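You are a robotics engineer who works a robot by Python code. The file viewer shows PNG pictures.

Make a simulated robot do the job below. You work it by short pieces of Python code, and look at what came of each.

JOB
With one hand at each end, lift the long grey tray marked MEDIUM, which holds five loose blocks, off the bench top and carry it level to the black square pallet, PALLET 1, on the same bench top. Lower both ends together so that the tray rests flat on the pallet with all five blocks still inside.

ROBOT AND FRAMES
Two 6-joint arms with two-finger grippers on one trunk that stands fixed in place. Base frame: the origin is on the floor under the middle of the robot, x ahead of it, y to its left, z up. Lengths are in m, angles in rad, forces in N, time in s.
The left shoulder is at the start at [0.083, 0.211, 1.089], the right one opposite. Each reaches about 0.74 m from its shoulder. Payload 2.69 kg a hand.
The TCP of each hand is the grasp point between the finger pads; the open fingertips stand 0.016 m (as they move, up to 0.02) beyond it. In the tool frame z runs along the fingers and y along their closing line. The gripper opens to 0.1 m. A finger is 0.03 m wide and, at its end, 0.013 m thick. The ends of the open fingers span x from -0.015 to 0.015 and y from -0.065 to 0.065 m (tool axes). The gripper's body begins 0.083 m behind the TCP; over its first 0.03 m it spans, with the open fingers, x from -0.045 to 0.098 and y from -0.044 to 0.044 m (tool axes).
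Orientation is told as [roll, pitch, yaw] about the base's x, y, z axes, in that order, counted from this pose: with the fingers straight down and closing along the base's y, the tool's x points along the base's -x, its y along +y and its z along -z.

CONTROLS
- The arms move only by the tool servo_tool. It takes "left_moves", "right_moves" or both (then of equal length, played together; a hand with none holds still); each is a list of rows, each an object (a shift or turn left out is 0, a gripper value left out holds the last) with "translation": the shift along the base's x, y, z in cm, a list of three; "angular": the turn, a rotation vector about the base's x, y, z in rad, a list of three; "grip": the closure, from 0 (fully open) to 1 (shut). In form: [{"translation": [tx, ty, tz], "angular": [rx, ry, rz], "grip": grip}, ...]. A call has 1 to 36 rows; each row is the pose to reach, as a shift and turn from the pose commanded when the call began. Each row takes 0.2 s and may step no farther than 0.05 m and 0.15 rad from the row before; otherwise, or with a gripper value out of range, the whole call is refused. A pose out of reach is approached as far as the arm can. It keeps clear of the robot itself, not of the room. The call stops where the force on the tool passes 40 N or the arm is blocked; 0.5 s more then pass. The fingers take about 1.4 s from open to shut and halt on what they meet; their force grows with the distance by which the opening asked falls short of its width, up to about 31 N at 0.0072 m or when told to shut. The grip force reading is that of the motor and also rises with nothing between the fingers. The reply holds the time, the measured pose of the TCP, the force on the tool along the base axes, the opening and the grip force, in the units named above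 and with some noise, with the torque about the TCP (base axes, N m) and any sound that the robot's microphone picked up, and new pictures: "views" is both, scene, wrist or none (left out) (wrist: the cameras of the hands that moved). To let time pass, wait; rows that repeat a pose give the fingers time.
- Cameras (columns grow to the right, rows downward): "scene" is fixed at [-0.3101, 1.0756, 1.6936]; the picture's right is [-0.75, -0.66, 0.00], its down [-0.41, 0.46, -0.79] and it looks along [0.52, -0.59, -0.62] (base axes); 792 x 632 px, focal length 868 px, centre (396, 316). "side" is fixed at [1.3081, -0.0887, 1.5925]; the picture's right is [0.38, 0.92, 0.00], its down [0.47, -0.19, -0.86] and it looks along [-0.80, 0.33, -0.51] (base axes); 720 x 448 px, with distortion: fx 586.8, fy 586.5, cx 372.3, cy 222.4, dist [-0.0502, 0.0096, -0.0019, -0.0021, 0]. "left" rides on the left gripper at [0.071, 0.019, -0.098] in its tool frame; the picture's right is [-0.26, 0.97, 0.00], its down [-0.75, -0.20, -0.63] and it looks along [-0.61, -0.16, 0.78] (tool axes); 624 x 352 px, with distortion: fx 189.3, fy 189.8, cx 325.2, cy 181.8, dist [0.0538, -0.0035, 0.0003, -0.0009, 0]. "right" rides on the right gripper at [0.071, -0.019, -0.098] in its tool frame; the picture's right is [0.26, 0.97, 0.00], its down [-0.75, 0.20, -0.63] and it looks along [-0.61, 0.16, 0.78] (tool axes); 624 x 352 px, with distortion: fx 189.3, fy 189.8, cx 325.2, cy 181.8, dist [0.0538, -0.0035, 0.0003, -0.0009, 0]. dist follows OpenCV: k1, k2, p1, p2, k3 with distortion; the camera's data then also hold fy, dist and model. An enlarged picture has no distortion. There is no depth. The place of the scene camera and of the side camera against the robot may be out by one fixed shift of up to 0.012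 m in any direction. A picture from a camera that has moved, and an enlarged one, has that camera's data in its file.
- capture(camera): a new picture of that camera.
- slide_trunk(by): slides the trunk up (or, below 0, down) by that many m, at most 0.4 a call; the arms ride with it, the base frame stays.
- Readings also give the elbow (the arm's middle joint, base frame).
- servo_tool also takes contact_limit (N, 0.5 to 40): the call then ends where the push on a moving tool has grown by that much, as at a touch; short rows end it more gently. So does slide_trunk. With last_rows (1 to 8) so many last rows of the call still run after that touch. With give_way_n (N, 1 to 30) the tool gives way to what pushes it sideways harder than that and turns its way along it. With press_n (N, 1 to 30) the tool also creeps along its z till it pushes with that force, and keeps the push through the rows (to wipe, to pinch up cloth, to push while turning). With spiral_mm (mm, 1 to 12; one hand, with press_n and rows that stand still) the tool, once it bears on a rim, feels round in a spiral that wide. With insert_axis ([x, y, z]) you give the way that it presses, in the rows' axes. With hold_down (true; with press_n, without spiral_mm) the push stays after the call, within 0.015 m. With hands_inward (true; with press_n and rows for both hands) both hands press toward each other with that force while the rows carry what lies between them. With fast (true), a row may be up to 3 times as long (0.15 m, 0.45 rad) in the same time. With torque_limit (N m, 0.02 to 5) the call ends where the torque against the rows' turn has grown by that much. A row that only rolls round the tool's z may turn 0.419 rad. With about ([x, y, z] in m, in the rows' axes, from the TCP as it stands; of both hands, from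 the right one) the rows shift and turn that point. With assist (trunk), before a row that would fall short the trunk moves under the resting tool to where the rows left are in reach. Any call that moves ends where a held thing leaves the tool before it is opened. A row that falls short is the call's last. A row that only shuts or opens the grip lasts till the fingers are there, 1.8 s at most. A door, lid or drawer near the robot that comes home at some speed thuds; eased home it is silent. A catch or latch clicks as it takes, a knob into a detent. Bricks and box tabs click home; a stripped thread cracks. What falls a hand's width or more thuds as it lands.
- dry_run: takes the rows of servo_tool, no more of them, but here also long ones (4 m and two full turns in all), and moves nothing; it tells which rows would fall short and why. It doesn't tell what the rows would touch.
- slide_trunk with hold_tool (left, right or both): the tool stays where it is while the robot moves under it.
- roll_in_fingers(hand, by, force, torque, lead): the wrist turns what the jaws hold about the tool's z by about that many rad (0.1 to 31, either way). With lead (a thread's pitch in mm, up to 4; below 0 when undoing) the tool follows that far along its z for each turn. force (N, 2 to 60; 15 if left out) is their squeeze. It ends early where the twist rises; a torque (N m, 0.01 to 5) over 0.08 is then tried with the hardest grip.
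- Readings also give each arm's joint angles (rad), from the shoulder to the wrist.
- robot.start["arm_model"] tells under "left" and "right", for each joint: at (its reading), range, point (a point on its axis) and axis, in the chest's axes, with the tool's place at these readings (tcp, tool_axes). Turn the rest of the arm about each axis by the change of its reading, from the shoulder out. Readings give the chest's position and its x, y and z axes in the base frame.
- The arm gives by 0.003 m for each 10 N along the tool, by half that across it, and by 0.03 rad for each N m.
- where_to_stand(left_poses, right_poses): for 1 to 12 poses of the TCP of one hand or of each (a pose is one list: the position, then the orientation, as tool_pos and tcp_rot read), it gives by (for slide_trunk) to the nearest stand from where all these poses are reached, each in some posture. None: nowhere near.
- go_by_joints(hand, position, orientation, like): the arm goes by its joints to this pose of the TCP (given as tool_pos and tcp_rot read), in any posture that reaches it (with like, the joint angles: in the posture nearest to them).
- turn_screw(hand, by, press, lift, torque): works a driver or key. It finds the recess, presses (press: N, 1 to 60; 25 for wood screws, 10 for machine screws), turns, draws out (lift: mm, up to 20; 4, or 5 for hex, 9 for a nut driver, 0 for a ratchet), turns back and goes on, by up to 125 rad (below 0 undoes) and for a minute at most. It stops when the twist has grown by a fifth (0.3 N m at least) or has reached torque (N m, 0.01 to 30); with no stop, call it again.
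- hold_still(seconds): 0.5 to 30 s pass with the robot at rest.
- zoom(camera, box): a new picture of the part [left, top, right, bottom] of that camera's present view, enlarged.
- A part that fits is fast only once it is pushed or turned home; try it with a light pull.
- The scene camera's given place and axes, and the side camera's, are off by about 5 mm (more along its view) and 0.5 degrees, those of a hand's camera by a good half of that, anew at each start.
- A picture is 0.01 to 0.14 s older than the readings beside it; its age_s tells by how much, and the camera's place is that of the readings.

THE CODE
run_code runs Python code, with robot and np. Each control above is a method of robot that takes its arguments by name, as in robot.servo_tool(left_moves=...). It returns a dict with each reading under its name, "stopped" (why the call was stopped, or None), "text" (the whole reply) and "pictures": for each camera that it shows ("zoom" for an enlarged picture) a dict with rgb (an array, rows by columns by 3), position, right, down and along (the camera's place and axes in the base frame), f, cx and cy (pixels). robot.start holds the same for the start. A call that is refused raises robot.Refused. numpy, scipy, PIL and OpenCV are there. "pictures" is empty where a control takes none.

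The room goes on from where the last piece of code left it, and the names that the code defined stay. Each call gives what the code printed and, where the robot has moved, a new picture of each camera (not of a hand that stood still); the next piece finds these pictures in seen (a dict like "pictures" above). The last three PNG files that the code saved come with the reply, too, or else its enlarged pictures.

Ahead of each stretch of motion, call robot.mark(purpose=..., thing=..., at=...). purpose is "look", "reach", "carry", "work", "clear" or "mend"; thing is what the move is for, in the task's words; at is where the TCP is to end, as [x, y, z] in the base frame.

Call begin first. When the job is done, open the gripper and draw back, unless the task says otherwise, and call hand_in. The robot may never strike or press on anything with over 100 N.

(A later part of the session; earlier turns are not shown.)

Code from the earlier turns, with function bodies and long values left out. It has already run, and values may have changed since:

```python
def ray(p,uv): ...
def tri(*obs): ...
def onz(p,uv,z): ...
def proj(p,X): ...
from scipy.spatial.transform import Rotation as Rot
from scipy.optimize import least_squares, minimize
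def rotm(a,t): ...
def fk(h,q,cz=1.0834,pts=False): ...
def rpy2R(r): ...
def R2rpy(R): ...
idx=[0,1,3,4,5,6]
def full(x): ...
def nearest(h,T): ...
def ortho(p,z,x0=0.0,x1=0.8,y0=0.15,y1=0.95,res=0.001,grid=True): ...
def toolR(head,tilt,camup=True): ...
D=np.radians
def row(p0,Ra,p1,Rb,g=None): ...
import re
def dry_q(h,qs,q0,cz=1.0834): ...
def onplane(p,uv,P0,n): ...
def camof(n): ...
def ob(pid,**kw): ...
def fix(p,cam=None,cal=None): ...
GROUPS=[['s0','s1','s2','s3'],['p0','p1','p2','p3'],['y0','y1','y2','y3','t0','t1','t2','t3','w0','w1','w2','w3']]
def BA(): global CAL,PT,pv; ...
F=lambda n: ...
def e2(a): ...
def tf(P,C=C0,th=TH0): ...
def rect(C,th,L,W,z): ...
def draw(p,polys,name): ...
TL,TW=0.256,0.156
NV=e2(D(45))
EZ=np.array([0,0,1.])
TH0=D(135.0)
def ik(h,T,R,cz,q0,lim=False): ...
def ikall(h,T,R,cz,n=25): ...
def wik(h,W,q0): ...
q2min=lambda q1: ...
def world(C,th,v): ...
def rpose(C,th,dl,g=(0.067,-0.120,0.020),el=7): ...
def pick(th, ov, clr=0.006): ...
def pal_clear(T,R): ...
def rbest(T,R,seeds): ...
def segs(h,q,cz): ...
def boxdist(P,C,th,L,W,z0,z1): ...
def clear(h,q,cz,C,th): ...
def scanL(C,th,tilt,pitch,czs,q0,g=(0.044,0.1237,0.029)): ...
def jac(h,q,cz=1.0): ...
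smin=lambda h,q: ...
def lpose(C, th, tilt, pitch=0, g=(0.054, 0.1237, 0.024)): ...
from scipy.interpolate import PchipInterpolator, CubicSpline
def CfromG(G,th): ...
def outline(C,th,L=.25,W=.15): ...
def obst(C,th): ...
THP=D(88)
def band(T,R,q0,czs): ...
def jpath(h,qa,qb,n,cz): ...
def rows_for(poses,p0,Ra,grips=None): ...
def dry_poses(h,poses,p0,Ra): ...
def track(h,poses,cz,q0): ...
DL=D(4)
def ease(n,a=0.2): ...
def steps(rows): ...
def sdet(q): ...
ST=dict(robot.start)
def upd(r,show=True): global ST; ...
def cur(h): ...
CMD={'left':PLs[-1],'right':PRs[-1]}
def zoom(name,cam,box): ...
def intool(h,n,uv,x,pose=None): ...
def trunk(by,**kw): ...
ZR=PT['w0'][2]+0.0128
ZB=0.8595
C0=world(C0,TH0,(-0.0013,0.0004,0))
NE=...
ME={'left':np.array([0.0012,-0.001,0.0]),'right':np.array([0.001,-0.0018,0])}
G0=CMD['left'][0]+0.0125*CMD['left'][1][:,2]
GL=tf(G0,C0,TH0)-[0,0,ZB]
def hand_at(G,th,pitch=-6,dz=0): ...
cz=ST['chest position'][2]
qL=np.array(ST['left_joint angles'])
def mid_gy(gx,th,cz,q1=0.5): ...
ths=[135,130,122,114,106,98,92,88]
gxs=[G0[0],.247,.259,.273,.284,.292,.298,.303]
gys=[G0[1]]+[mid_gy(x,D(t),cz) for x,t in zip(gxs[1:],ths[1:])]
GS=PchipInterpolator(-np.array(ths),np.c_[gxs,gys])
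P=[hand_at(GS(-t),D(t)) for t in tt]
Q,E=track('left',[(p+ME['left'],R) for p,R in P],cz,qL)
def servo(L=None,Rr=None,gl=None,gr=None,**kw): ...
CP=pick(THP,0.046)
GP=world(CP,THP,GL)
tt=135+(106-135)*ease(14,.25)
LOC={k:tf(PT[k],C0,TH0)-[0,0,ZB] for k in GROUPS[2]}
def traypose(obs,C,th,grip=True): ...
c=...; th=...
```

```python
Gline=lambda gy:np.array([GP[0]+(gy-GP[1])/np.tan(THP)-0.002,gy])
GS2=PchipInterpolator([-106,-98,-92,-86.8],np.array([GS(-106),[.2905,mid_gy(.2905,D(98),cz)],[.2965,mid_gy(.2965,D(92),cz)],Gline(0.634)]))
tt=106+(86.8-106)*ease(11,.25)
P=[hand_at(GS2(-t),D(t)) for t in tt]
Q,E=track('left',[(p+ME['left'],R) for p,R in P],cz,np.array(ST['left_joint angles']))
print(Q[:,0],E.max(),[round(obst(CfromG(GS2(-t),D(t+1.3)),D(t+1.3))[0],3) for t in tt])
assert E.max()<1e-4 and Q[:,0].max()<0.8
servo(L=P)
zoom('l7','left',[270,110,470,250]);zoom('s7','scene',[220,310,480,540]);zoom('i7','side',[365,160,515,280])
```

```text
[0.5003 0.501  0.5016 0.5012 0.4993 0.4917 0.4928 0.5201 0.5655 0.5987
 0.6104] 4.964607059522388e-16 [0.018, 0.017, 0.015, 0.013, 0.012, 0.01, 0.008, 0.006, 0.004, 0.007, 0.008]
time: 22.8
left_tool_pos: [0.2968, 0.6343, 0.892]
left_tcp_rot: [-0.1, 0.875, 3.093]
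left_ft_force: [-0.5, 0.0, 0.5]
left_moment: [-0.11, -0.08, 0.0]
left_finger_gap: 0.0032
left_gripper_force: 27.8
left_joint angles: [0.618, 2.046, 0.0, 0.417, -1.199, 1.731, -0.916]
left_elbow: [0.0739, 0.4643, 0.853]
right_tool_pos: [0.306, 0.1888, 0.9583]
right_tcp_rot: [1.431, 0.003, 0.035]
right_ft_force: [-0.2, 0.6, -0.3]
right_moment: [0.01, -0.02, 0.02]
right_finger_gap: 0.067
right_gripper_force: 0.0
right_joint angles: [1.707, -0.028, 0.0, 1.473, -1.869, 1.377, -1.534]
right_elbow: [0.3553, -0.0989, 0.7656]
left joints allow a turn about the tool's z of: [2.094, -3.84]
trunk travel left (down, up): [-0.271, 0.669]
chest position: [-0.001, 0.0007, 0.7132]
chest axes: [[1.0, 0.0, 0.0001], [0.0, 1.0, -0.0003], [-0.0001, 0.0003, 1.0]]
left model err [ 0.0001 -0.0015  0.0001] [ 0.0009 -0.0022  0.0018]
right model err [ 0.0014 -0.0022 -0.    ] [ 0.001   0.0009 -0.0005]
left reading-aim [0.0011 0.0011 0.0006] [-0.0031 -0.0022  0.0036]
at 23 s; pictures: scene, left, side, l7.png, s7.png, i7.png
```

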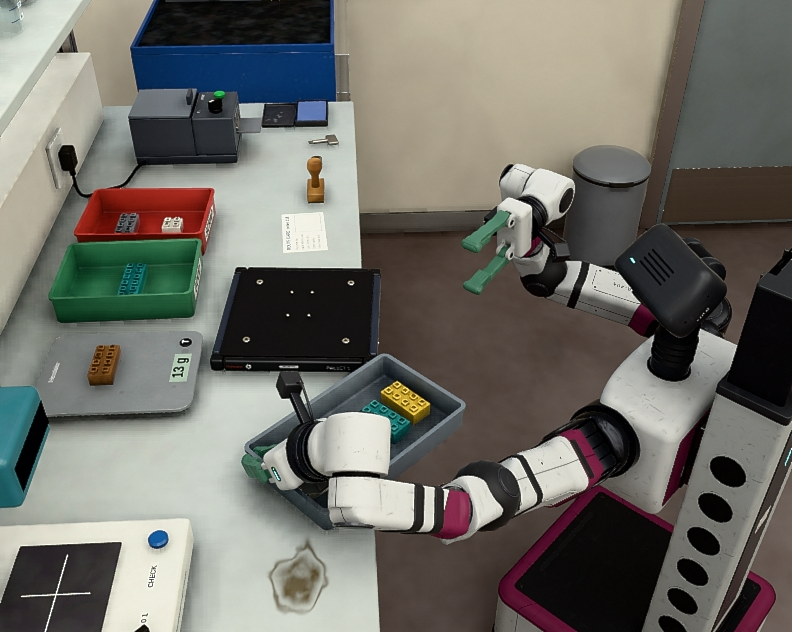

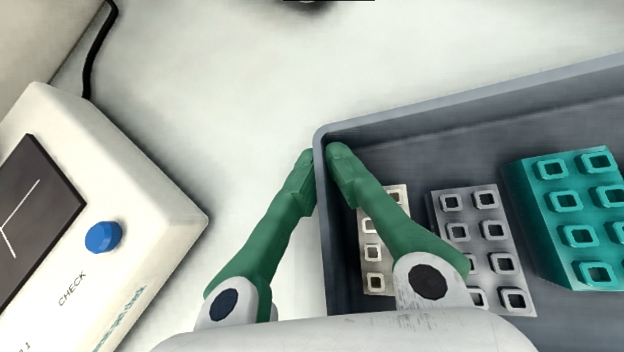

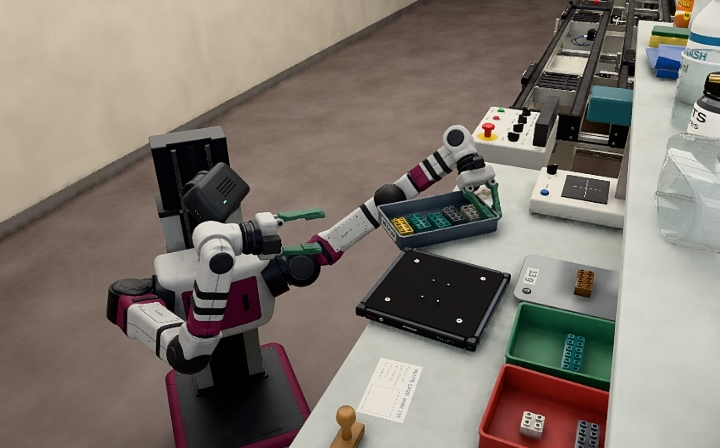

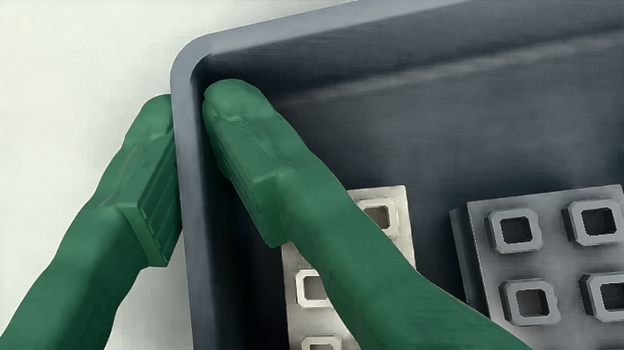

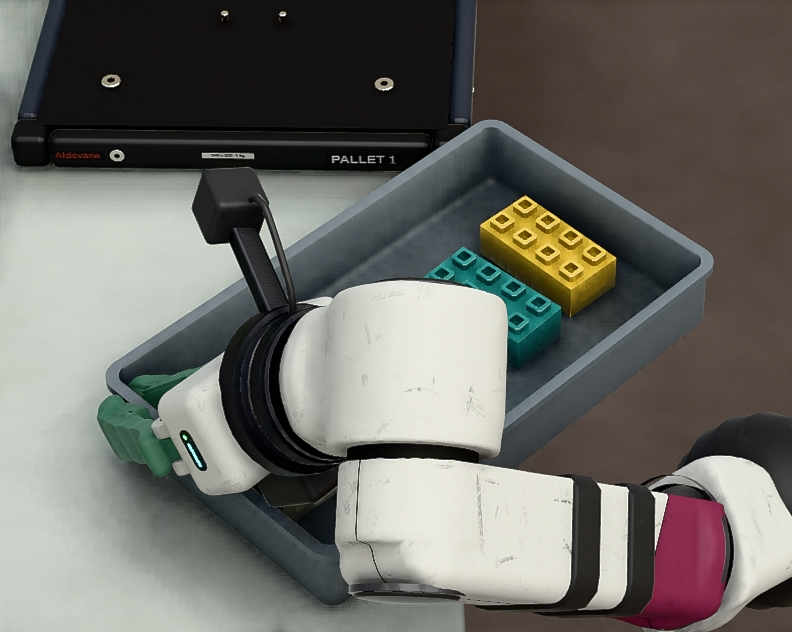

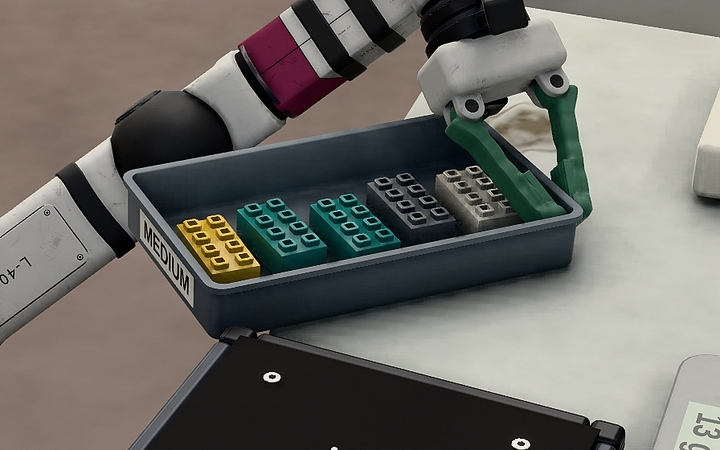

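```python
c,th,A=traypose({'s7':dict(y2=(525,203),y3=(594,252),y0=(501,218),y1=(571,268)),'i7':dict(y3=(193,222),y1=(215,218),y2=(219,263),y0=(242,258),w3=(473,169),w1=(451,173))},CfromG(Gline(.634),D(88)),D(88))
print(obst(c,th))
trunk(-0.013,hold_tool='left');print(cur('left')[0]-CMD['left'][0])
```

```text
C [0.2443 0.5128 0.8599] near end down/right side down/heading deg [ 0.2   0.35 87.6 ] rms 1.01
(0.009456513070694476, 0.11065270530154488)
time: 24.0
left_tool_pos: [0.2971, 0.6338, 0.8921]
left_tcp_rot: [-0.1, 0.875, 3.093]
left_ft_force: [1.0, -0.3, -0.2]
left_moment: [-0.11, 0.0, 0.06]
left_finger_gap: 0.0032
left_gripper_force: 27.7
left_joint angles: [0.098, 2.143, 0.0, 0.206, -0.703, 1.733, -1.028]
left_elbow: [0.0916, 0.455, 0.8596]
right_tool_pos: [0.3071, 0.1871, 0.9451]
right_tcp_rot: [1.431, 0.005, 0.035]
right_ft_force: [-0.3, -0.1, -0.5]
right_moment: [0.01, 0.01, -0.03]
right_finger_gap: 0.067
right_gripper_force: 0.1
right_joint angles: [1.709, -0.026, 0.0, 1.47, -1.866, 1.375, -1.536]
right_elbow: [0.3544, -0.0988, 0.7594]
trunk travel left (down, up): [-0.258, 0.682]
chest position: [-0.0008, 0.0015, 0.6991]
chest axes: [[1.0, 0.0, -0.0003], [0.0, 1.0, -0.0003], [0.0003, 0.0003, 1.0]]
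left model err [-0.0003 -0.0016 -0.0002] [-0.0008 -0.0022 -0.0005]
right model err [ 0.0004 -0.0007  0.0001] [ 0.0024 -0.0018  0.0004]
[0.0014 0.0006 0.0007]
at 24 s; pictures: scene, right, side
```

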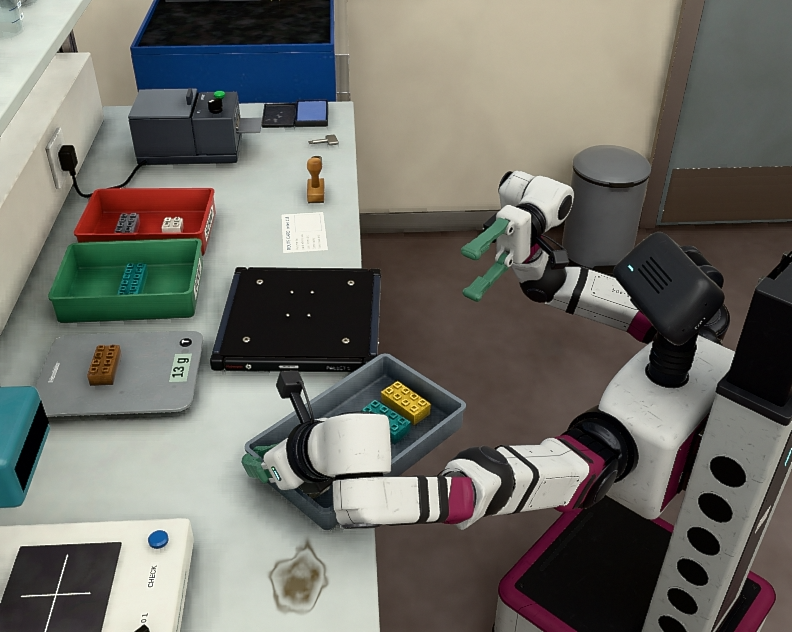

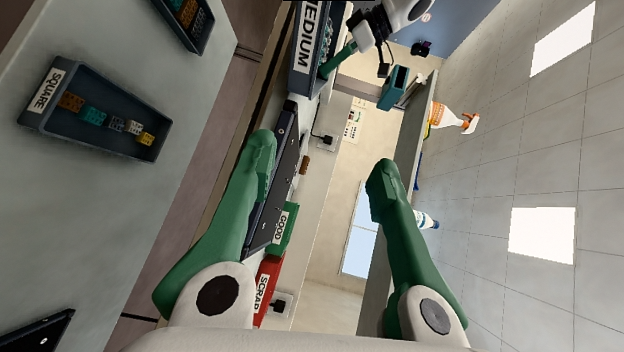

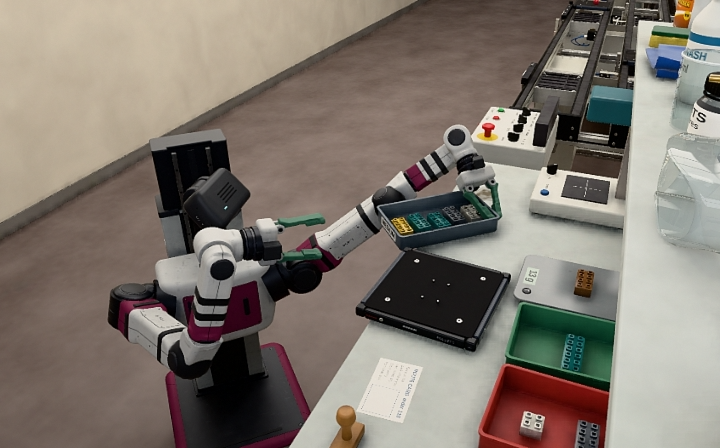

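```python
THH=D(86.8)
def me(h):
    return fk(h,np.array(ST[h+'_joint angles']),ST['chest position'][2])[0]-CMD[h][0]
def max_pull(gy,pitch=-6,q1max=0.82):
    q=np.array(ST['left_joint angles']);cz=ST['chest position'][2];m=me('left')
    while True:
        T,R=hand_at(Gline(gy-0.001),THH,pitch,DZ);q,e=ik('left',T+m,R,cz,q)
        if e>1e-5 or q[0]>q1max:return gy
        gy-=0.001
def max_drop(q4min=0.23):
    q=np.array(ST['left_joint angles']);cz=ST['chest position'][2];T,R=fk('left',q,cz);d=0
    while True:
        q,e=ik('left',T,R,cz+d-0.001,q)
        if e>1e-5 or q[3]<q4min:return d
        d-=0.001
DZ=-0.0005;gy=0.634
g2=max_pull(gy);print('pull to',g2)
servo(L=[hand_at(Gline(gy+(g2-gy)*s),THH,-6,DZ*s) for s in ease(5,.3)]);gy=g2
assert ST['left_joint angles'][0]<0.95 and not ST['stopped']
d=max_drop();print('drop',d);trunk(d,hold_tool='left')
assert ST['left_joint angles'][0]<0.4 and not ST['stopped']
g2=max_pull(gy,q1max=0.88);print('pull to',g2)
servo(L=[hand_at(Gline(gy+(g2-gy)*s),THH,-6,DZ) for s in ease(7,.3)]);gy=g2
zoom('l8','left',[270,110,470,250]);zoom('s8','scene',[250,280,510,510]);zoom('i8','side',[340,165,500,285])
```

```text
pull to 0.613
time: 25.3
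left_tool_pos: [0.2955, 0.6137, 0.8925]
left_tcp_rot: [-0.102, 0.877, 3.093]
left_ft_force: [-0.9, 2.0, 0.6]
left_moment: [-0.08, 0.0, -0.02]
left_finger_gap: 0.0032
left_gripper_force: 28.0
left_joint angles: [0.808, 2.037, 0.0, 0.545, -1.347, 1.778, -0.803]
left_elbow: [0.0675, 0.4664, 0.8388]
right_tool_pos: [0.3066, 0.187, 0.9451]
right_tcp_rot: [1.431, 0.003, 0.035]
right_ft_force: [0.5, 0.6, 0.4]
right_moment: [0.04, -0.01, 0.02]
right_finger_gap: 0.067
right_gripper_force: 0.1
right_joint angles: [1.709, -0.026, 0.0, 1.471, -1.866, 1.377, -1.534]
right_elbow: [0.3529, -0.1006, 0.7552]
left joints allow a turn about the tool's z of: [2.094, -3.665]
trunk travel left (down, up): [-0.258, 0.682]
chest position: [-0.0011, 0.0015, 0.6992]
chest axes: [[1.0, 0.0001, 0.0001], [-0.0001, 1.0, -0.0003], [-0.0001, 0.0003, 1.0]]
left model err [ 0.0008 -0.0016 -0.0004] [ 0.0019 -0.0009 -0.0023]
right model err [ 0.0006 -0.0007 -0.0002] [0.0005 0.0012 0.0004]
left reading-aim [0.0005 0.0015 0.0016] [-0.002  -0.0042  0.0052]
drop -0.024000000000000014
time: 26.8
left_tool_pos: [0.2944, 0.6119, 0.8926]
left_tcp_rot: [-0.104, 0.879, 3.091]
left_ft_force: [-0.4, 0.5, 1.7]
left_moment: [-0.08, -0.19, -0.04]
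left_finger_gap: 0.0032
left_gripper_force: 28.2
left_joint angles: [0.155, 2.197, 0.0, 0.257, -0.731, 1.749, -0.956]
left_elbow: [0.0865, 0.4465, 0.8473]
right_tool_pos: [0.3064, 0.1868, 0.9207]
right_tcp_rot: [1.431, 0.003, 0.035]
right_ft_force: [0.6, 0.1, 0.0]
right_moment: [0.05, -0.02, 0.01]
right_finger_gap: 0.067
right_gripper_force: 0.1
right_joint angles: [1.71, -0.026, 0.0, 1.47, -1.866, 1.377, -1.534]
right_elbow: [0.3554, -0.101, 0.7297]
trunk travel left (down, up): [-0.234, 0.706]
chest position: [0.0006, -0.0001, 0.6753]
chest axes: [[1.0, 0.0001, 0.0], [-0.0001, 1.0, 0.0002], [0.0, -0.0002, 1.0]]
left model err [ 0.0017 -0.0011 -0.0005] [-0.0023  0.0011 -0.0015]
right model err [ 0.0008 -0.0004  0.0005] [0.0002 0.0011 0.0004]
pull to 0.572
time: 28.4
left_tool_pos: [0.2941, 0.5706, 0.8926]
left_tcp_rot: [-0.105, 0.879, 3.091]
left_ft_force: [0.1, 1.7, 4.7]
left_moment: [-0.04, -0.09, 0.0]
left_finger_gap: 0.0032
left_gripper_force: 28.1
left_joint angles: [0.915, 2.061, 0.0, 0.74, -1.375, 1.82, -0.607]
left_elbow: [0.0587, 0.4665, 0.8166]
right_tool_pos: [0.3063, 0.1868, 0.9207]
right_tcp_rot: [1.431, 0.003, 0.035]
right_ft_force: [0.2, 0.6, 0.2]
right_moment: [0.02, 0.0, 0.01]
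right_finger_gap: 0.067
right_gripper_force: 0.1
right_joint angles: [1.709, -0.026, 0.0, 1.471, -1.866, 1.377, -1.534]
right_elbow: [0.3554, -0.101, 0.7297]
left joints allow a turn about the tool's z of: [2.269, -3.491]
trunk travel left (down, up): [-0.234, 0.706]
chest position: [0.0005, 0.0, 0.6755]
chest axes: [[1.0, 0.0, 0.0002], [0.0, 1.0, 0.0001], [-0.0002, -0.0001, 1.0]]
left model err [ 0.0008 -0.0004 -0.0004] [0.0001 0.0005 0.0008]
right model err [ 0.0009 -0.0005  0.0005] [0.0005 0.0012 0.0004]
left reading-aim [ 0.0006 -0.0006  0.0017] [-0.0002 -0.0063  0.0055]
at 28 s; pictures: scene, right, left, side, l8.png, s8.png, i8.png
```

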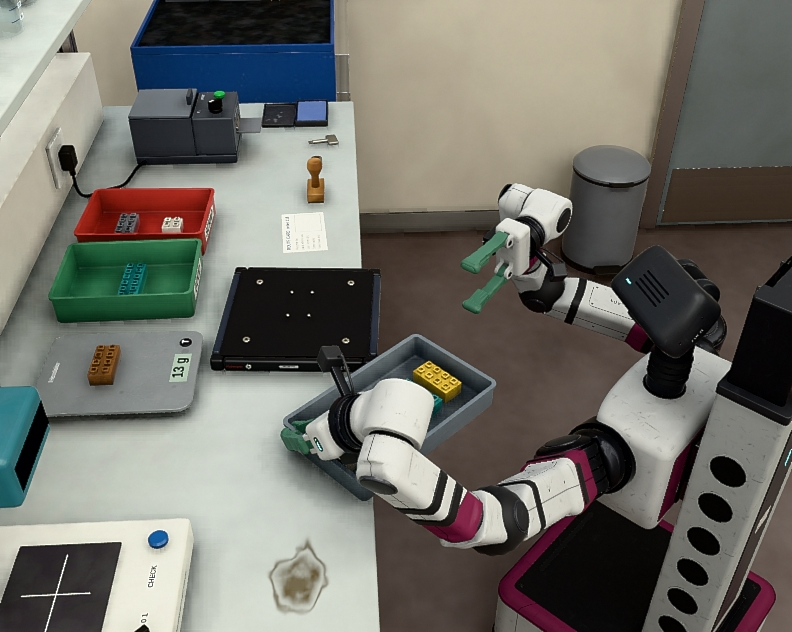

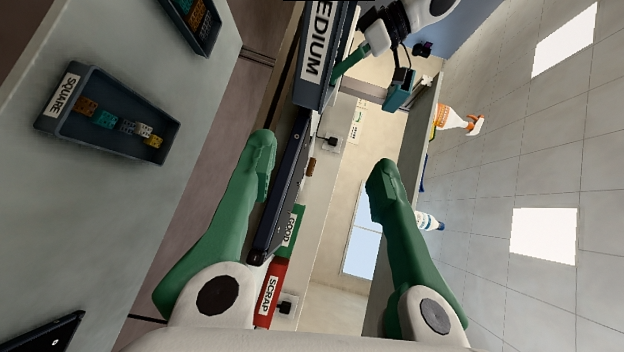

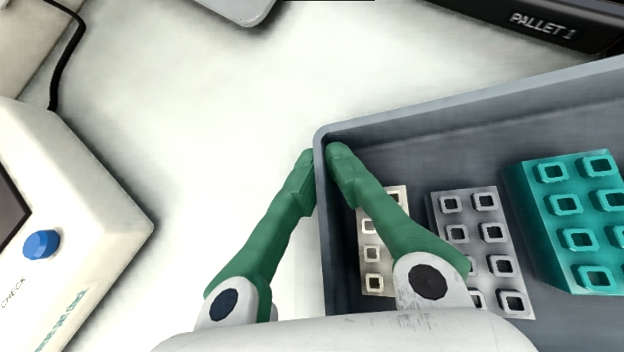

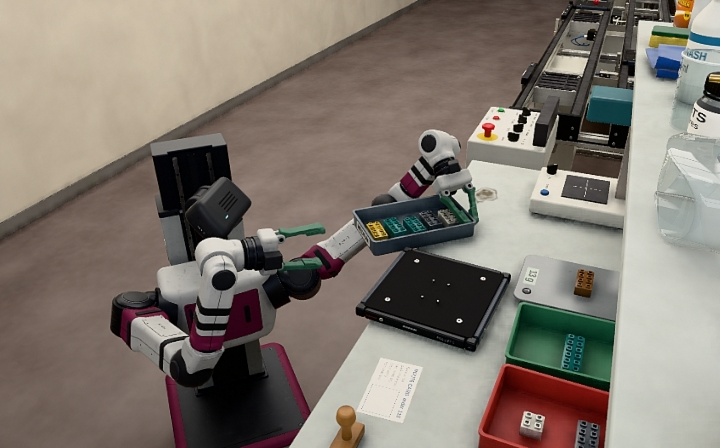

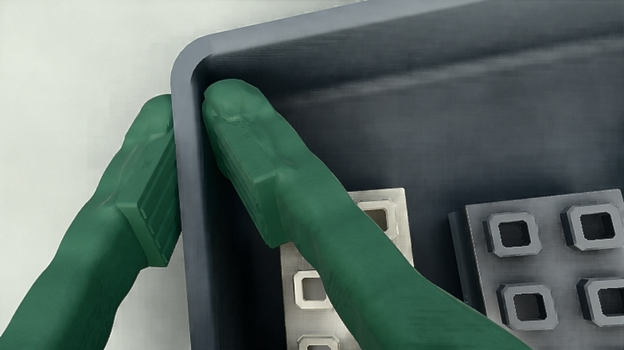

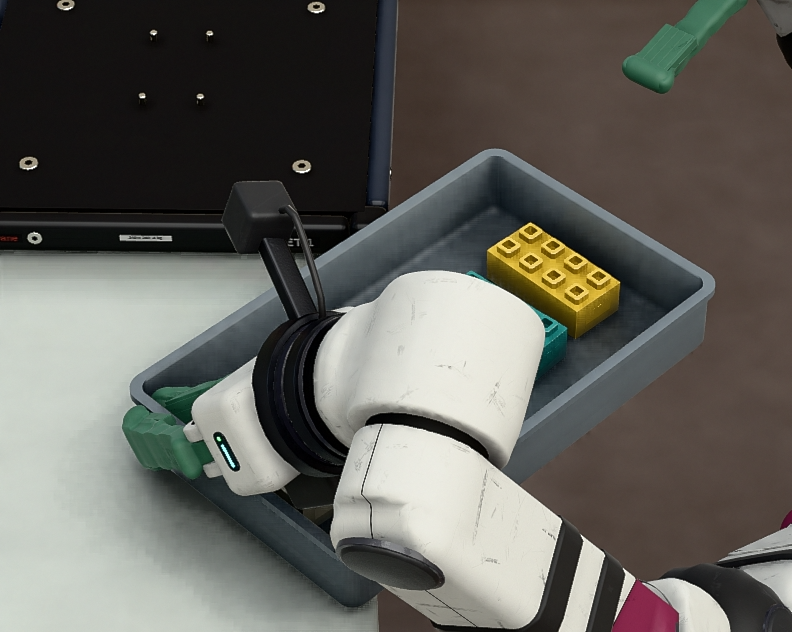

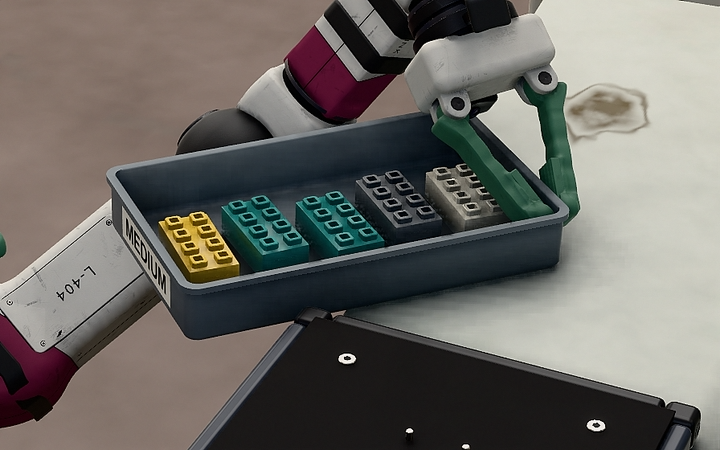

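```python
c,th,A=traypose({'s8':dict(y2=(531,230),y3=(598,276),y0=(508,245),y1=(576,291)),'i8':dict(y3=(174,219),y1=(197,215),y2=(199,263),y0=(223,259),w3=(463,166),w1=(440,170))},CfromG(Gline(gy),D(88)),D(88),grip=False)
print(obst(c,th),c+A@GL,cur('left')[0]+0.0125*cur('left')[1][:,2])
c7=traypose({'s7':dict(y2=(525,203),y3=(594,252),y0=(501,218),y1=(571,268)),'i7':dict(y3=(193,222),y1=(215,218),y2=(219,263),y0=(242,258),w3=(473,169),w1=(451,173))},CfromG(Gline(.634),D(88)),D(88),grip=False)
for a,b in [((133,386),(566,212)),((497,151),(183,290)),((714,284),(109,170))]:print(tri((F('s8'),a),(F('i8'),b)))
print(max_drop())
q=np.array(ST['left_joint angles'])
for g in (.572,.55,.52,.50,.48):
    T,R=hand_at(Gline(g),THH,-6,DZ);q,e=ik('left',T+me('left'),R,0.637,q);print(g,q[idx].round(2),round(e,4),clear('left',q,0.637,CfromG(Gline(g),D(87.5)),D(87.5)),[ (n,round(boxdist(a+np.linspace(0,1,15)[:,None]*(b-a),CfromG(Gline(g),D(87.5)),D(87.5),TL,TW,ZB,ZR).min()-r,3)) for n,a,b,r in segs('left',q,0.637)[1:4]])
```

```text
C [0.2392 0.4507 0.8593] near end down/right side down/heading deg [ 0.09  1.92 87.33] rms 1.15
(0.012288202289536752, 0.1730880386026586) [0.3017 0.5713 0.8815] [0.3037 0.5714 0.8847]
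C [0.2441 0.5127 0.8598] near end down/right side down/heading deg [ 0.13  0.47 87.69] rms 0.95
(array([0.3206, 0.5712, 0.8996]), [0.0002, 0.0002])
(array([0.3088, 0.3212, 0.8977]), [0.0007, 0.0007])
(array([0.1603, 0.331 , 0.8992]), [0.0001, 0.0001])
-0.04300000000000003
0.572 [ 0.16  2.3   0.3  -0.69  1.79 -0.85] 0.0 {'tray': (0.018, 'hand'), 'bench': (0.058, 'hand')} [('up', 0.033), ('elb', 0.03), ('fore', 0.04)]
0.55 [ 0.45  2.27  0.57 -0.91  1.74 -0.68] 0.0 {'tray': (0.018, 'hand'), 'bench': (0.058, 'hand')} [('up', 0.061), ('elb', 0.053), ('fore', 0.047)]
0.52 [ 0.64  2.25  0.79 -1.03  1.74 -0.5 ] 0.0 {'tray': (0.018, 'hand'), 'bench': (0.059, 'hand')} [('up', 0.079), ('elb', 0.06), ('fore', 0.048)]
0.5 [ 0.73  2.25  0.91 -1.07  1.74 -0.4 ] 0.0 {'tray': (0.018, 'hand'), 'bench': (0.061, 'hand')} [('up', 0.086), ('elb', 0.061), ('fore', 0.048)]
0.48 [ 0.78  2.25  1.01 -1.08  1.74 -0.31] 0.0 {'tray': (0.018, 'hand'), 'bench': (0.066, 'hand')} [('up', 0.091), ('elb', 0.063), ('fore', 0.049)]
at 28 s; pictures: none, as the robot has not moved
```

```python
trunk(-0.037,hold_tool='left')
assert ST['left_joint angles'][0]<0.45 and not ST['stopped']
g2=0.515
servo(L=[hand_at(Gline(gy+(g2-gy)*s)+[0.002*s,0],THH,-6,DZ) for s in ease(10,.3)]);gy=g2
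zoom('l9','left',[270,110,470,250]);zoom('s9','scene',[290,270,550,500]);zoom('i9','side',[320,170,480,290])
```

```text
time: 29.9
left_tool_pos: [0.2929, 0.5709, 0.8913]
left_tcp_rot: [-0.099, 0.876, 3.092]
left_ft_force: [-0.5, -1.2, 3.8]
left_moment: [-0.05, -0.08, 0.01]
left_finger_gap: 0.0032
left_gripper_force: 27.9
left_joint angles: [0.241, 2.288, 0.0, 0.367, -0.756, 1.768, -0.819]
left_elbow: [0.0705, 0.4279, 0.8297]
right_tool_pos: [0.306, 0.1856, 0.8849]
right_tcp_rot: [1.431, 0.003, 0.035]
right_ft_force: [-0.7, 0.3, 0.5]
right_moment: [0.02, 0.01, 0.01]
right_finger_gap: 0.067
right_gripper_force: 0.1
right_joint angles: [1.709, -0.024, 0.0, 1.471, -1.866, 1.377, -1.534]
right_elbow: [0.356, -0.0988, 0.6952]
trunk travel left (down, up): [-0.197, 0.743]
chest position: [-0.0002, -0.0013, 0.6377]
chest axes: [[1.0, 0.0001, 0.0005], [-0.0001, 1.0, 0.0005], [-0.0005, -0.0005, 1.0]]
left model err [ 0.0011 -0.0015 -0.0004] [0.0008 0.0007 0.0016]
right model err [ 0.0018  0.0002 -0.0013] [ 0.0008  0.0006 -0.0015]
time: 32.4
left_tool_pos: [0.2926, 0.5153, 0.8909]
left_tcp_rot: [-0.101, 0.878, 3.091]
left_ft_force: [-0.8, 0.4, 2.7]
left_moment: [-0.04, -0.21, -0.05]
left_finger_gap: 0.0032
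left_gripper_force: 28.3
left_joint angles: [0.698, 2.236, 0.0, 0.846, -1.072, 1.74, -0.457]
left_elbow: [0.0364, 0.4402, 0.8152]
right_tool_pos: [0.3061, 0.1859, 0.8845]
right_tcp_rot: [1.431, 0.003, 0.035]
right_ft_force: [0.7, 0.3, 0.3]
right_moment: [0.02, 0.01, 0.01]
right_finger_gap: 0.067
right_gripper_force: 0.1
right_joint angles: [1.707, -0.026, 0.0, 1.473, -1.866, 1.377, -1.534]
right_elbow: [0.3583, -0.1009, 0.6931]
left joints allow a turn about the tool's z of: [2.443, -3.491]
trunk travel left (down, up): [-0.197, 0.743]
chest position: [-0.0002, -0.001, 0.6378]
chest axes: [[1.0, 0.0, 0.0004], [0.0, 1.0, 0.0001], [-0.0004, -0.0001, 1.0]]
left model err [ 0.0011 -0.0019  0.0003] [0.0012 0.0001 0.0041]
right model err [ 0.0013  0.0001 -0.0014] [0.0012 0.0013 0.0005]
left reading-aim [-0.001   0.0011 -0.    ] [-0.0027 -0.0052  0.0024]
at 32 s; pictures: scene, right, left, side, l9.png, s9.png, i9.png
```

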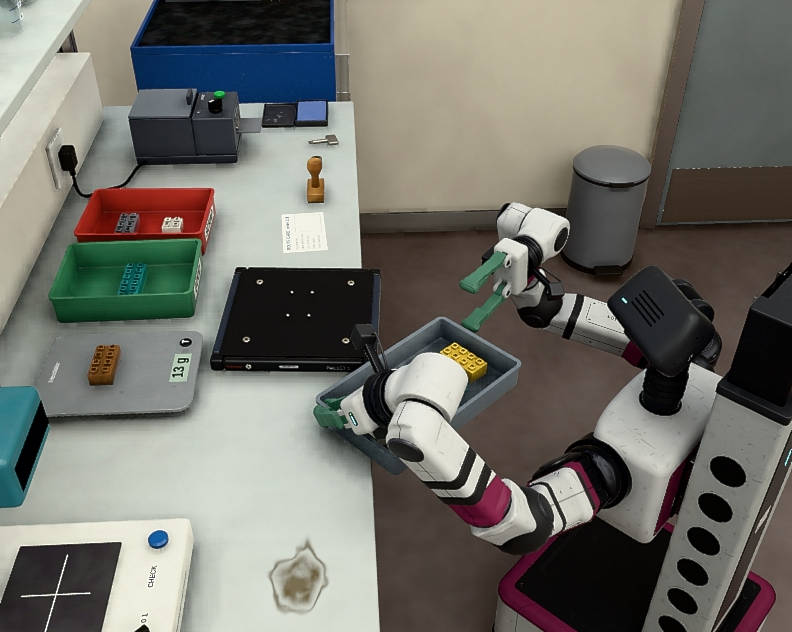

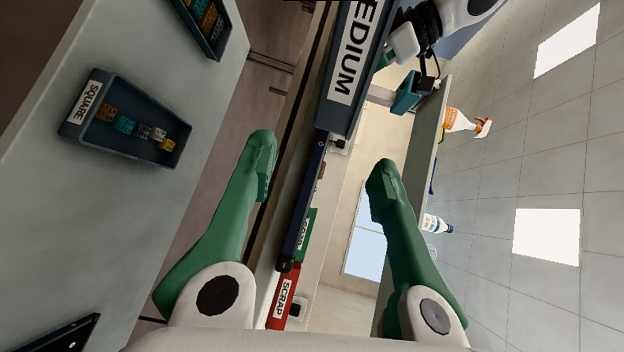

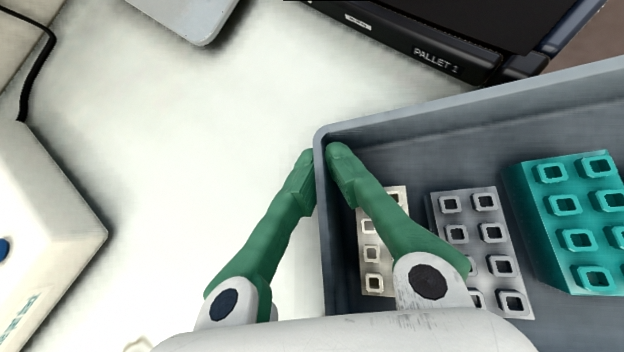

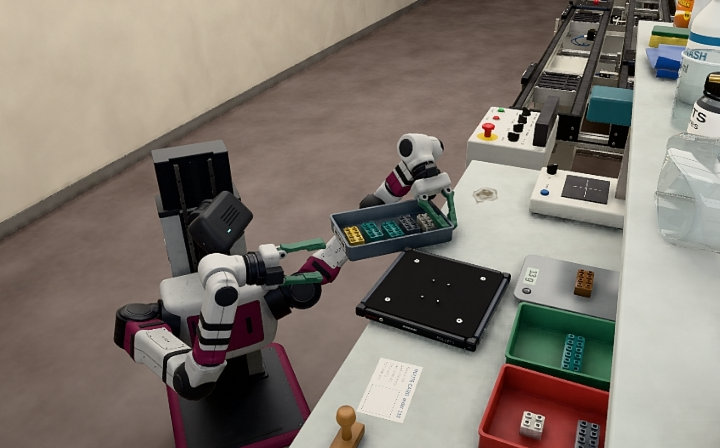

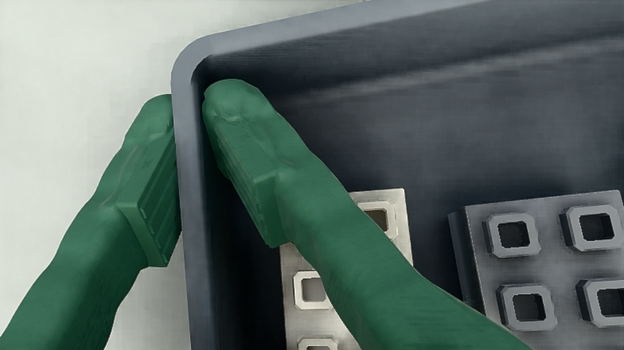

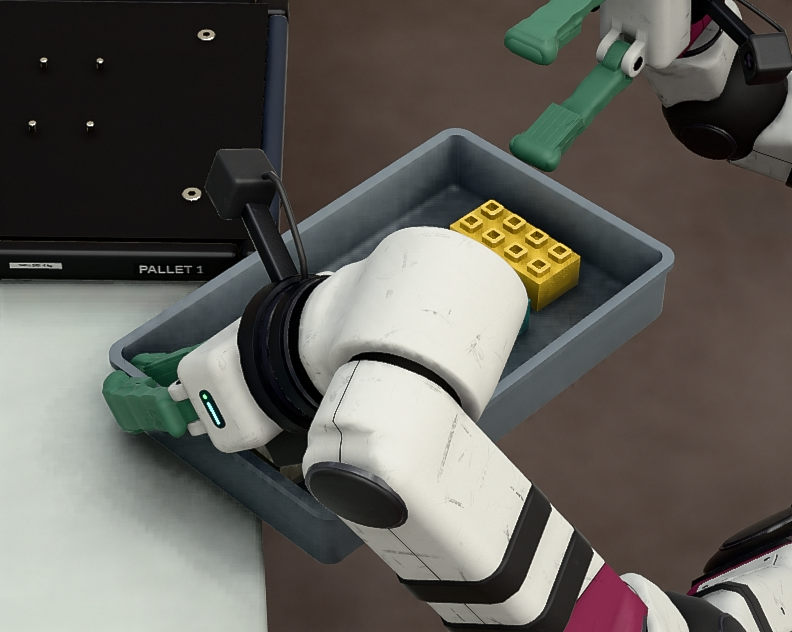

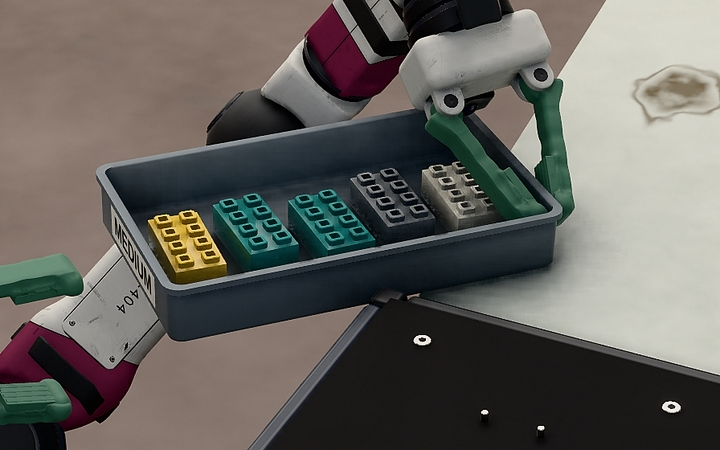

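```python
def corners(ns,ni,prs):
    X=np.array([tri((F(ns),a),(F(ni),b))[0] for a,b in prs]);print(X)
    return X
X=corners('s9','i9',[((112,354),(559,210)),((456,130),(167,291)),((672,257),(98,168))])
d1=X[0]-X[1];d2=X[1]-X[2];print(np.degrees(np.arctan2(d1[1],d1[0])),np.degrees(np.arctan2(d2[1],d2[0]))+90,(X[0]+X[2])/2)
c,th,A=traypose({'s9':dict(y2=(491,207),y3=(559,251),y0=(471,222),y1=(538,266)),'i9':dict(y3=(164,218),y1=(188,215),y2=(185,260),y0=(210,256),w1=(436,168))},CfromG(Gline(gy),D(88)),D(88))
print(obst(c,th),'overlap',world(c,th,(.075,.125,0))@NV-NE)
GR=np.array([0.0675,-0.119,0.0195]);EL=4
c[2]=ZB
pulls=np.arange(0.05,0.02,-0.002)
for dx in (0,0.004):
    Ps=[rpose(c-e2(th)*p+[dx,0,0],th,DL,GR,EL) for p in pulls]
    t=dry_poses('right',Ps,*CMD['right']);k=int(re.search(r'\(row (\d+)',t).group(1));print(dx,pulls[k-1],t[:190])
p=zoom('r9','right',[230,40,430,240])
draw(fix(p),[rect(c,th,TL,TW,ZR),rect(c,th,.25,.15,ZB)],'r9')
```

```text
[[0.3186 0.5149 0.8996]
 [0.308  0.2646 0.898 ]
 [0.1592 0.2738 0.8989]]
87.59269227616923 86.4647945588237 [0.2389 0.3944 0.8993]
C [0.2385 0.3946 0.8592] near end down/right side down/heading deg [ 0.11  0.48 86.9 ] rms 0.9
(0.010340983293518834, 0.22940793722292993) overlap 0.06987712324079476
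0 0.029999999999999985 right hand would fall short: row 11, 12, 13, 14, 15 (row 11: the arm would meet the robot's body; short by 0.004 m and 0.0 rad; no clear posture reaches the last pose from here; with assist 
0.004 0.027999999999999983 right hand would fall short: row 12, 13, 14, 15 (row 12: the arm would meet the robot's body; short by 0.004 m and 0.0 rad; no clear posture reaches the last pose from here; with assist the
at 32 s; pictures: scene, side, r9.png
```

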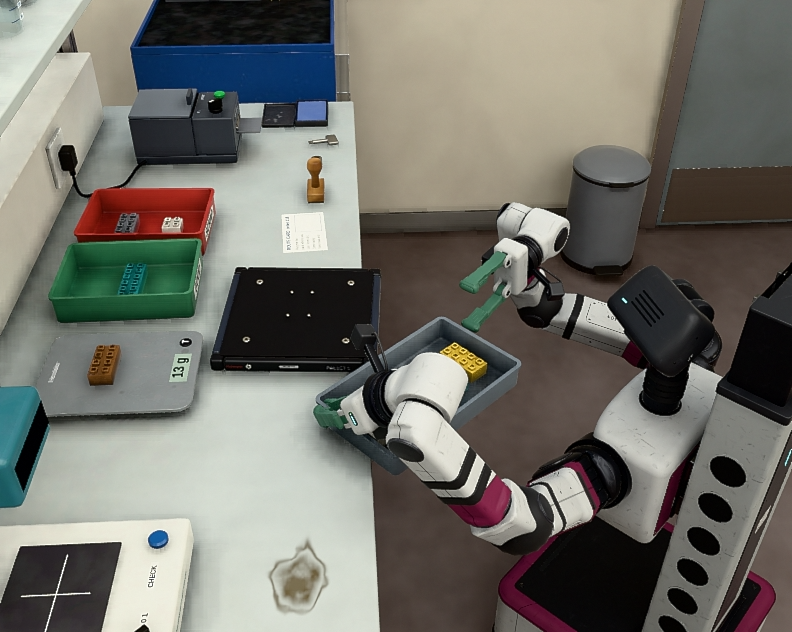

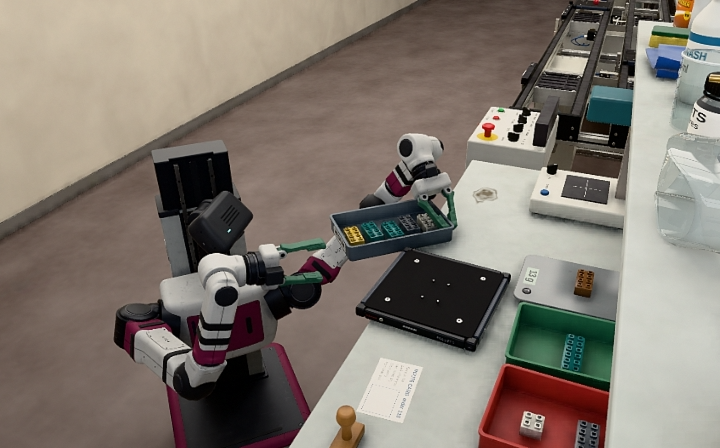

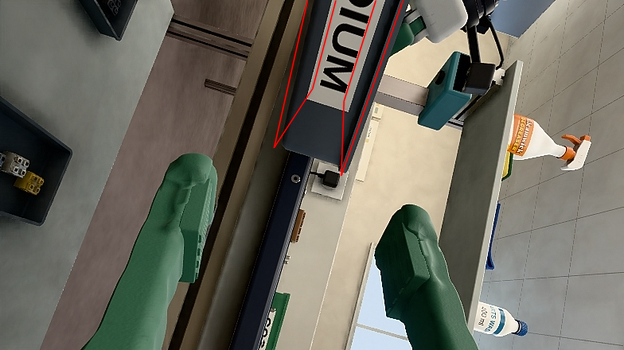

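```python
th=D(87.1);dv=-e2(th)*0.035+[0.004,0,0]
TgR,RgR=rpose(c+dv,th,DL,GR,EL)
CMD['right']=(np.array([0.3064,0.1862,0.8840]),CMD['right'][1])
def lerp(a,b,s): return a[0]+(b[0]-a[0])*s,Rot.from_rotvec(Rot.from_matrix(b[1]@a[1].T).as_rotvec()*s).as_matrix()@a[1]
s_=ease(10,.3)
PLs=[(CMD['left'][0]+(dv-EZ*0.0003)*s,CMD['left'][1]) for s in s_];PRs=[lerp(CMD['right'],(TgR,RgR),s) for s in s_]
t=robot.dry_run(left_moves=rows_for(PLs,*CMD['left']),right_moves=rows_for(PRs,*CMD['right']))['text'];print(t)
assert 'every row' in t
robot.mark(purpose='reach',thing='near end of the long grey tray marked MEDIUM',at=[float(v) for v in TgR])
servo(L=PLs,Rr=PRs)
zoom('r10','right',[230,80,430,240]);zoom('s10','scene',[310,255,550,475]);zoom('i10','side',[285,175,455,295])
```

```text
every row is in reach
time: 34.9
left_tool_pos: [0.2964, 0.4811, 0.892]
left_tcp_rot: [-0.104, 0.883, 3.092]
left_ft_force: [0.3, 1.7, 1.8]
left_moment: [0.02, -0.17, -0.04]
left_finger_gap: 0.0027
left_gripper_force: 27.8
left_joint angles: [0.78, 2.236, 0.0, 1.016, -1.093, 1.724, -0.304]
left_elbow: [0.0318, 0.4407, 0.8108]
right_tool_pos: [0.3019, 0.2379, 0.8795]
right_tcp_rot: [1.495, -0.002, 0.024]
right_ft_force: [1.0, -0.1, -0.4]
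right_moment: [0.0, -0.01, 0.0]
right_finger_gap: 0.067
right_gripper_force: 0.0
right_joint angles: [1.705, -0.176, 0.0, 1.414, -2.018, 1.274, -1.587]
right_elbow: [0.335, -0.0598, 0.6779]
left joints allow a turn about the tool's z of: [2.618, -3.316]
right joints allow a turn about the tool's z of: [4.538, -1.396]
trunk travel left (down, up): [-0.197, 0.743]
chest position: [-0.0002, -0.001, 0.6378]
chest axes: [[1.0, 0.0001, 0.0003], [-0.0001, 1.0, 0.0], [-0.0003, 0.0, 1.0]]
left model err [ 0.0006 -0.001  -0.0003] [0.0022 0.0013 0.0005]
right model err [ 0.0018 -0.0003 -0.0011] [ 0.0013 -0.0005 -0.0023]
left reading-aim [0.0006 0.0018 0.0014] [-0.001  -0.0103  0.0057]
right reading-aim [-0.0002  0.0005  0.0005] [-0.0059 -0.0021  0.0048]
at 35 s; pictures: scene, right, left, side, r10.png, s10.png, i10.png
```

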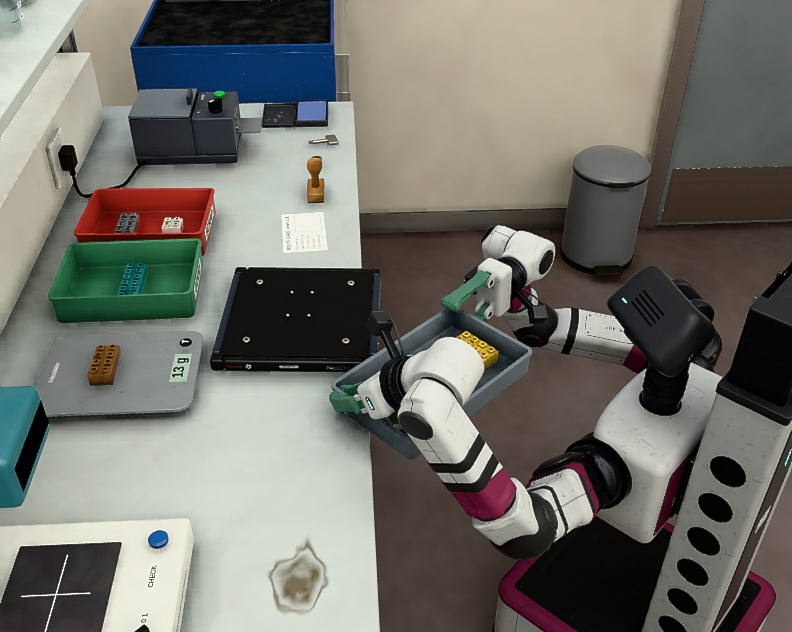

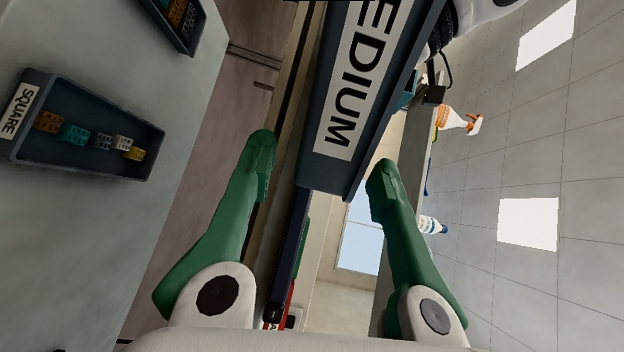

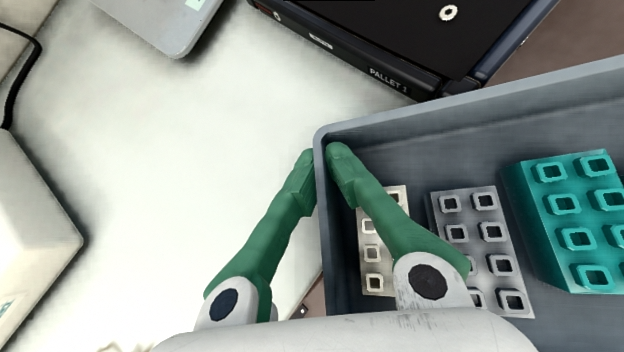

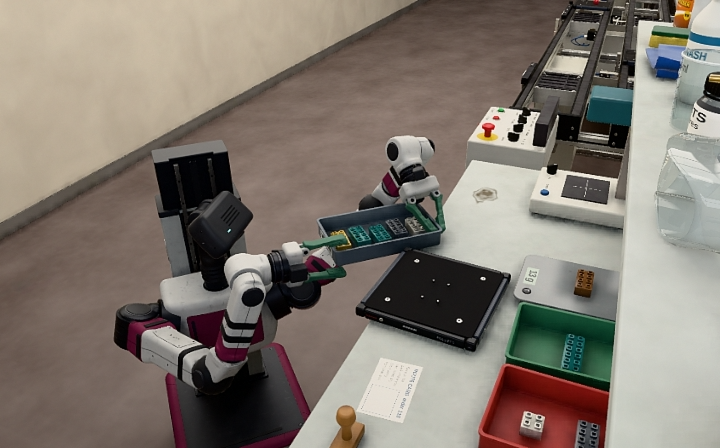

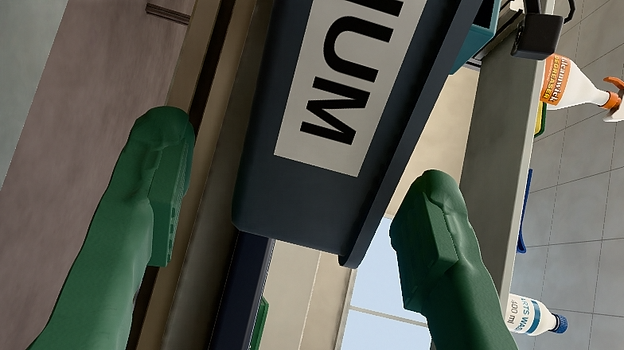

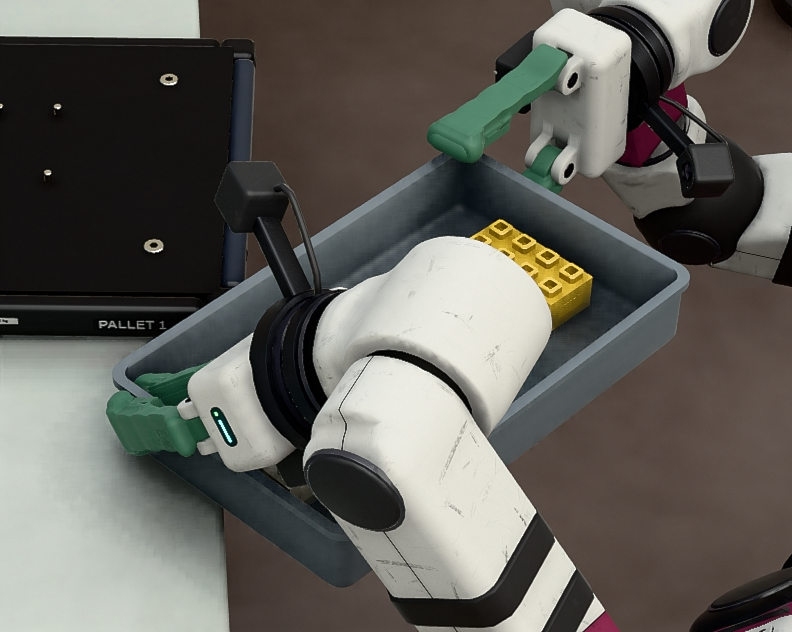

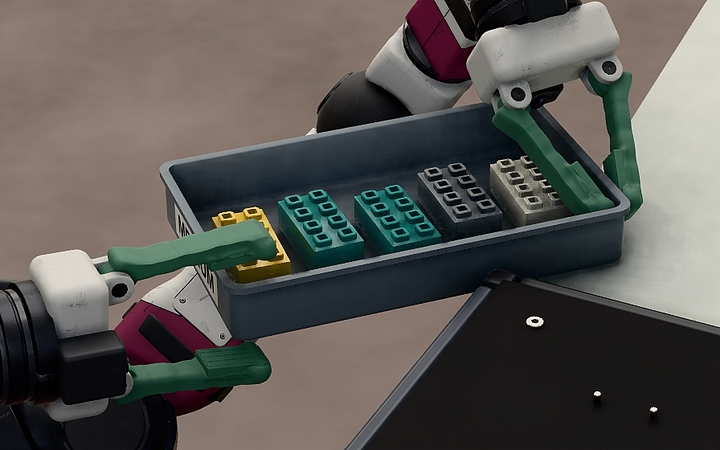

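```python
p,R=cur('right')
for a,b in [((357,266),(228,287)),((234,226),(240,339))]:
    X,e=tri((F('r10'),a),(F('i10'),b));print(X,e,R.T@(X-p))
X=corners('s10','i10',[((114,376),(628,207)),((688,271),(162,166))]);print(X.mean(0))
c2,th2,A=traypose({'s10':dict(y2=(501,227),y3=(571,270),y1=(551,285)),'i10':dict(y3=(227,215),y1=(251,211),w1=(506,163),t1=(369,191),t3=(393,188),t0=(398,233),t2=(423,229))},c+dv,th)
print('right TCP in tray',A.T@(p-c2),'overlap',world(c2,th2,(.075,.125,0))@NV-NE,obst(c2,th2))
```

```text
[0.3106 0.2319 0.8992] [0.0008, 0.0008] [-0.0086  0.0191 -0.0077]
[0.3117 0.2375 0.8621] [0.0006, 0.0006] [-0.0098 -0.0174  0.0007]
[[0.3226 0.4826 0.8984]
 [0.1655 0.2389 0.8987]]
[0.2441 0.3607 0.8986]
C [0.2425 0.3611 0.8594] near end down/right side down/heading deg [ 0.48  0.9  86.76] rms 0.92
right TCP in tray [ 0.0659 -0.1194  0.0221] overlap 0.04906452918768689 (0.0045034891785067106, 0.2627367398353284)
at 35 s; pictures: none, as the robot has not moved
```

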